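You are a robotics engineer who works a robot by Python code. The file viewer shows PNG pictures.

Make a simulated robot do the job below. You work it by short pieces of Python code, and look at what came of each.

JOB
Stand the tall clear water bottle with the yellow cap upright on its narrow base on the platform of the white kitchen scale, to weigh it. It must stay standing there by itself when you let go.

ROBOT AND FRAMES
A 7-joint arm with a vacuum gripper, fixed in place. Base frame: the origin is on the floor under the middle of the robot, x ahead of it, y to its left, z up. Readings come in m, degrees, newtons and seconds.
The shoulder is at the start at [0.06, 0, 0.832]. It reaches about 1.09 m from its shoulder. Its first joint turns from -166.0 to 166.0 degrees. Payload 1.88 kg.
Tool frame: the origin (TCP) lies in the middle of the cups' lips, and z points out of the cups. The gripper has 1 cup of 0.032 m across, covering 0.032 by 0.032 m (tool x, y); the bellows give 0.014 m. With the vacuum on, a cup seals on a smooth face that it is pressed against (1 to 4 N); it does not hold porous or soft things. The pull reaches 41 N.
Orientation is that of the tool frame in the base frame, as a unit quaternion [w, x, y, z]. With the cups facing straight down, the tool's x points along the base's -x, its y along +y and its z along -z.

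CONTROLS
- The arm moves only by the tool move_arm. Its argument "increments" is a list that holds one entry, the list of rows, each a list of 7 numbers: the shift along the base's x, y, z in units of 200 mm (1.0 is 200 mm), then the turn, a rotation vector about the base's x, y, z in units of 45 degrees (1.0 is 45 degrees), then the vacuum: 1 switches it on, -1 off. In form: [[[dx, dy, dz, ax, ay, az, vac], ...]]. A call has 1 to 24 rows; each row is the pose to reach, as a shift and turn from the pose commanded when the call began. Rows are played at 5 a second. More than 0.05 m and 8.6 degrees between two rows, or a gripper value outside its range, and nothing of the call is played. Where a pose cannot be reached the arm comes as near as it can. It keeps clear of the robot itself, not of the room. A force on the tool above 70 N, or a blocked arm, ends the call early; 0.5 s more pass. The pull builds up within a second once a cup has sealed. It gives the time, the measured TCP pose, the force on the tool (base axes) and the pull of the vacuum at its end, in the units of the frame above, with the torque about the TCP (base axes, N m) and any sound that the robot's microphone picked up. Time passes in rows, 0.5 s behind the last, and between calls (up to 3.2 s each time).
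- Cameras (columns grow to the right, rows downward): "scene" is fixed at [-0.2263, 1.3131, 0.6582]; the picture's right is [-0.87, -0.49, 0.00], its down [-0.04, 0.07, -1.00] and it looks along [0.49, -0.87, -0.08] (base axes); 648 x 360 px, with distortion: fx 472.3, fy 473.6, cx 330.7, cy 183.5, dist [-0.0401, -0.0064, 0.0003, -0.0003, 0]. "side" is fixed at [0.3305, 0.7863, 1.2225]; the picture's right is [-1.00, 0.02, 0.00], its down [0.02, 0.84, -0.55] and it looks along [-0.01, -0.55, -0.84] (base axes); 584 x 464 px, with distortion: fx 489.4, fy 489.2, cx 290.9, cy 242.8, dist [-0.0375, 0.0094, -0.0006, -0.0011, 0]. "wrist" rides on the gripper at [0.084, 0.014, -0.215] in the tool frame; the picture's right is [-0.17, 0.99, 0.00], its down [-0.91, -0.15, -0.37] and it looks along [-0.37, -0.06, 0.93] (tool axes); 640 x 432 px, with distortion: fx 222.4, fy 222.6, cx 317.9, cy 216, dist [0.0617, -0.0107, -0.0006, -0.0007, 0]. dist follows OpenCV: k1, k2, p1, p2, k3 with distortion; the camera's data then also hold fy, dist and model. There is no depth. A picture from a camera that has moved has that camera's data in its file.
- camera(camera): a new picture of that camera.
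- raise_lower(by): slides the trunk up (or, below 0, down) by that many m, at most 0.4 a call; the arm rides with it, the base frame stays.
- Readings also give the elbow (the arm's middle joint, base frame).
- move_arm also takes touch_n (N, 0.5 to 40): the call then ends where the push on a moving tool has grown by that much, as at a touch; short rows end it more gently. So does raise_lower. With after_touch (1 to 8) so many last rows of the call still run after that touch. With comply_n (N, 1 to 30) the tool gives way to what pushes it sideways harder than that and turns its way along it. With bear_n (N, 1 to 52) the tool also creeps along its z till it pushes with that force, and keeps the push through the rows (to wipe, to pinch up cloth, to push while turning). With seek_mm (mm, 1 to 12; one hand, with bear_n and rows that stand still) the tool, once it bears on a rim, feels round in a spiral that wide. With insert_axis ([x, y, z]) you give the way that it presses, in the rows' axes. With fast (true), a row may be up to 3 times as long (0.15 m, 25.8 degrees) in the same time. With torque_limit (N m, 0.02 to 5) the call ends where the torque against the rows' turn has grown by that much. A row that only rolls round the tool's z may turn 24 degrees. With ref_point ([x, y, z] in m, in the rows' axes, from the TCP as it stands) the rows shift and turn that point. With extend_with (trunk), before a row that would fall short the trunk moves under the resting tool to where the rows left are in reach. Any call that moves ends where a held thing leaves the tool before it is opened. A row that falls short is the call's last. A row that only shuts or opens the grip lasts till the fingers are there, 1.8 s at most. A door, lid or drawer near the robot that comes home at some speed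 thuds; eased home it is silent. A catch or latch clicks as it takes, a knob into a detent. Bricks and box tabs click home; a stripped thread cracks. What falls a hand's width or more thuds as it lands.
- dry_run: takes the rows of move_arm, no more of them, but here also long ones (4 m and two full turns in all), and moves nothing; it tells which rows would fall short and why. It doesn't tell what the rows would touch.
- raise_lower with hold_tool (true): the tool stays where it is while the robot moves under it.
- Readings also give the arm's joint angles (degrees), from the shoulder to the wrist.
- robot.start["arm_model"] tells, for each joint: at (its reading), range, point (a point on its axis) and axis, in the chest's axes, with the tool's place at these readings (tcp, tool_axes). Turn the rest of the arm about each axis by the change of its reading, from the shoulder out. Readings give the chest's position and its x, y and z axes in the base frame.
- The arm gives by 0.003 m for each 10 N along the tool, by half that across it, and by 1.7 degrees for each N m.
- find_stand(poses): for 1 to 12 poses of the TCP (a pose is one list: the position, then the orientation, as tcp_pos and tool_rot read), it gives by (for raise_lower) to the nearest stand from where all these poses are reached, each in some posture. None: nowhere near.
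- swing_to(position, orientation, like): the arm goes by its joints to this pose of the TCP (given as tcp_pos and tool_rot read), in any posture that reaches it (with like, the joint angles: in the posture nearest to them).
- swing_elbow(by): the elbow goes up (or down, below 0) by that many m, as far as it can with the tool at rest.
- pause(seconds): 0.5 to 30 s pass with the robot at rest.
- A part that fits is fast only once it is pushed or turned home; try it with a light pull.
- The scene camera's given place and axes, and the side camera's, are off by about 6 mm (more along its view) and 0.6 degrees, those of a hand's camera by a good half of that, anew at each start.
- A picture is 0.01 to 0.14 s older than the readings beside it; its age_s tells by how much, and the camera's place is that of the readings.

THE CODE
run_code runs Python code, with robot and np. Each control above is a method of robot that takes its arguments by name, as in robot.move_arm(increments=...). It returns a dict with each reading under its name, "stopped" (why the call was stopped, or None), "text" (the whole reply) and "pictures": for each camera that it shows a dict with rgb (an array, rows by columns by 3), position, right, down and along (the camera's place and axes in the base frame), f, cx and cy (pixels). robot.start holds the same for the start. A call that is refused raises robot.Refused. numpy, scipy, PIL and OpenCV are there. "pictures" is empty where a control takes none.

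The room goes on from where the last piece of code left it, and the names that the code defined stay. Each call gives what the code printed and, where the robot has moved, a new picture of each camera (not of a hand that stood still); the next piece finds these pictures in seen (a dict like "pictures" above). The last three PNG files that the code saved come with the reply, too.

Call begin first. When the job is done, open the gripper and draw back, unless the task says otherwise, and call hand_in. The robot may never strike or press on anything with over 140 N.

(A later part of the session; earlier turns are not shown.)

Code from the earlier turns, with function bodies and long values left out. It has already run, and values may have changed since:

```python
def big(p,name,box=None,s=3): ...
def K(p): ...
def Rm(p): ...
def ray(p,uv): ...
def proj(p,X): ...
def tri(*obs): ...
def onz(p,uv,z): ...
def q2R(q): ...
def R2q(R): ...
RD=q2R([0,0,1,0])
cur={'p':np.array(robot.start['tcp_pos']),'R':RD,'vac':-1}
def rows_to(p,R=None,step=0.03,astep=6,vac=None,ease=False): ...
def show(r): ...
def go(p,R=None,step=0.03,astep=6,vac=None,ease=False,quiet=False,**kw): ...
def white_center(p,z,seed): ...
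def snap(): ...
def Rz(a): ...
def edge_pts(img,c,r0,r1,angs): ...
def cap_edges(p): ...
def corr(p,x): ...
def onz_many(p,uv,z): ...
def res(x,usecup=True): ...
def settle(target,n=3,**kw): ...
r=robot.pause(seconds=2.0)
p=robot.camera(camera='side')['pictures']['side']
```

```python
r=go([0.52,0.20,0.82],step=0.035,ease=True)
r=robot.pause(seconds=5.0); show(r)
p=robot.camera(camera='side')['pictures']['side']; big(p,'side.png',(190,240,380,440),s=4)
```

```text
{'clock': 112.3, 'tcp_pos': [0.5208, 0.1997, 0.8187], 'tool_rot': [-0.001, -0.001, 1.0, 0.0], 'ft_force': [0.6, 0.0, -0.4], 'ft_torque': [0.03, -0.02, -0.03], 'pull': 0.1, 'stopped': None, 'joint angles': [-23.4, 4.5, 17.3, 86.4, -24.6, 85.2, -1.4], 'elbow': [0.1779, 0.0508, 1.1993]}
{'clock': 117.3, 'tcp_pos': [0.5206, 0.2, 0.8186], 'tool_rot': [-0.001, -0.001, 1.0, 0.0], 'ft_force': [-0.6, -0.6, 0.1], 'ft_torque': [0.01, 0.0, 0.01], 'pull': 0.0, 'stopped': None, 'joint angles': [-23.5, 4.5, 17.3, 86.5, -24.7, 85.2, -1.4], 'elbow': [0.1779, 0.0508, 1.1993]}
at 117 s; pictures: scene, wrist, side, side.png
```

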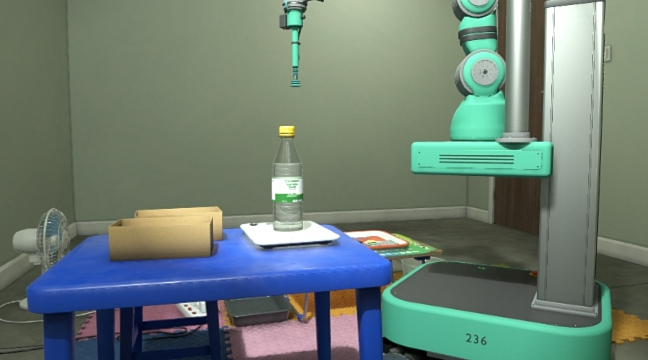

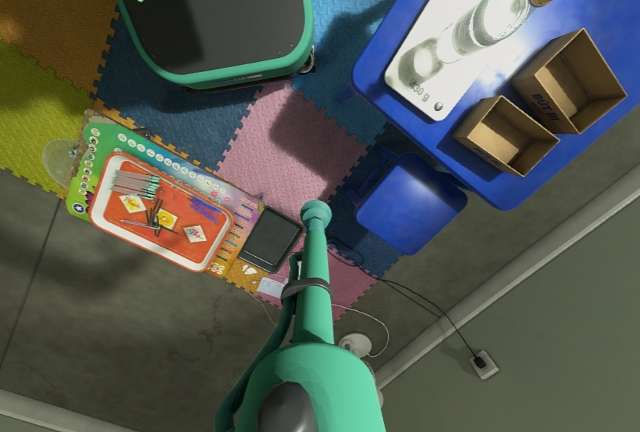

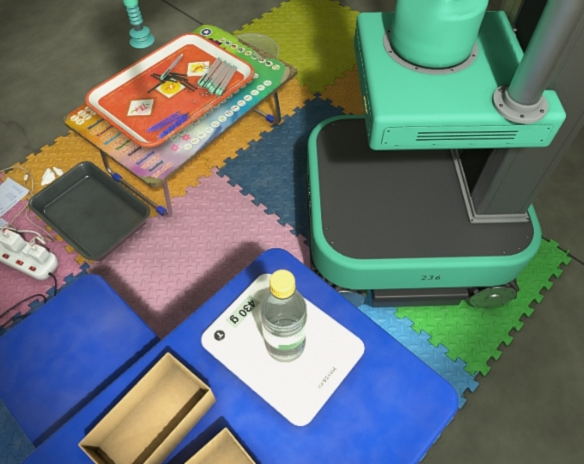

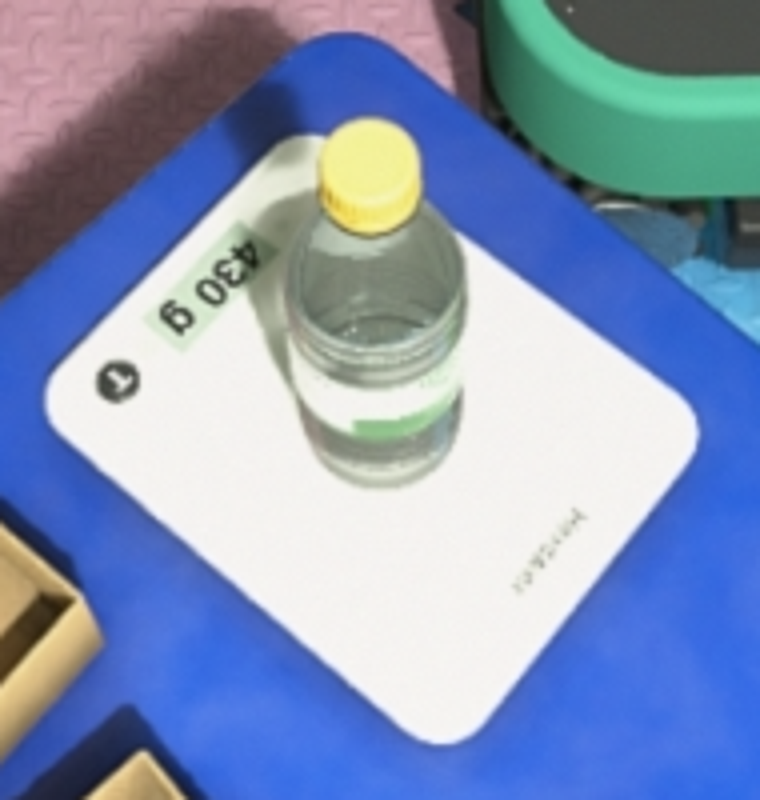

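Request:
hand_in()

```text
Handed in.
```

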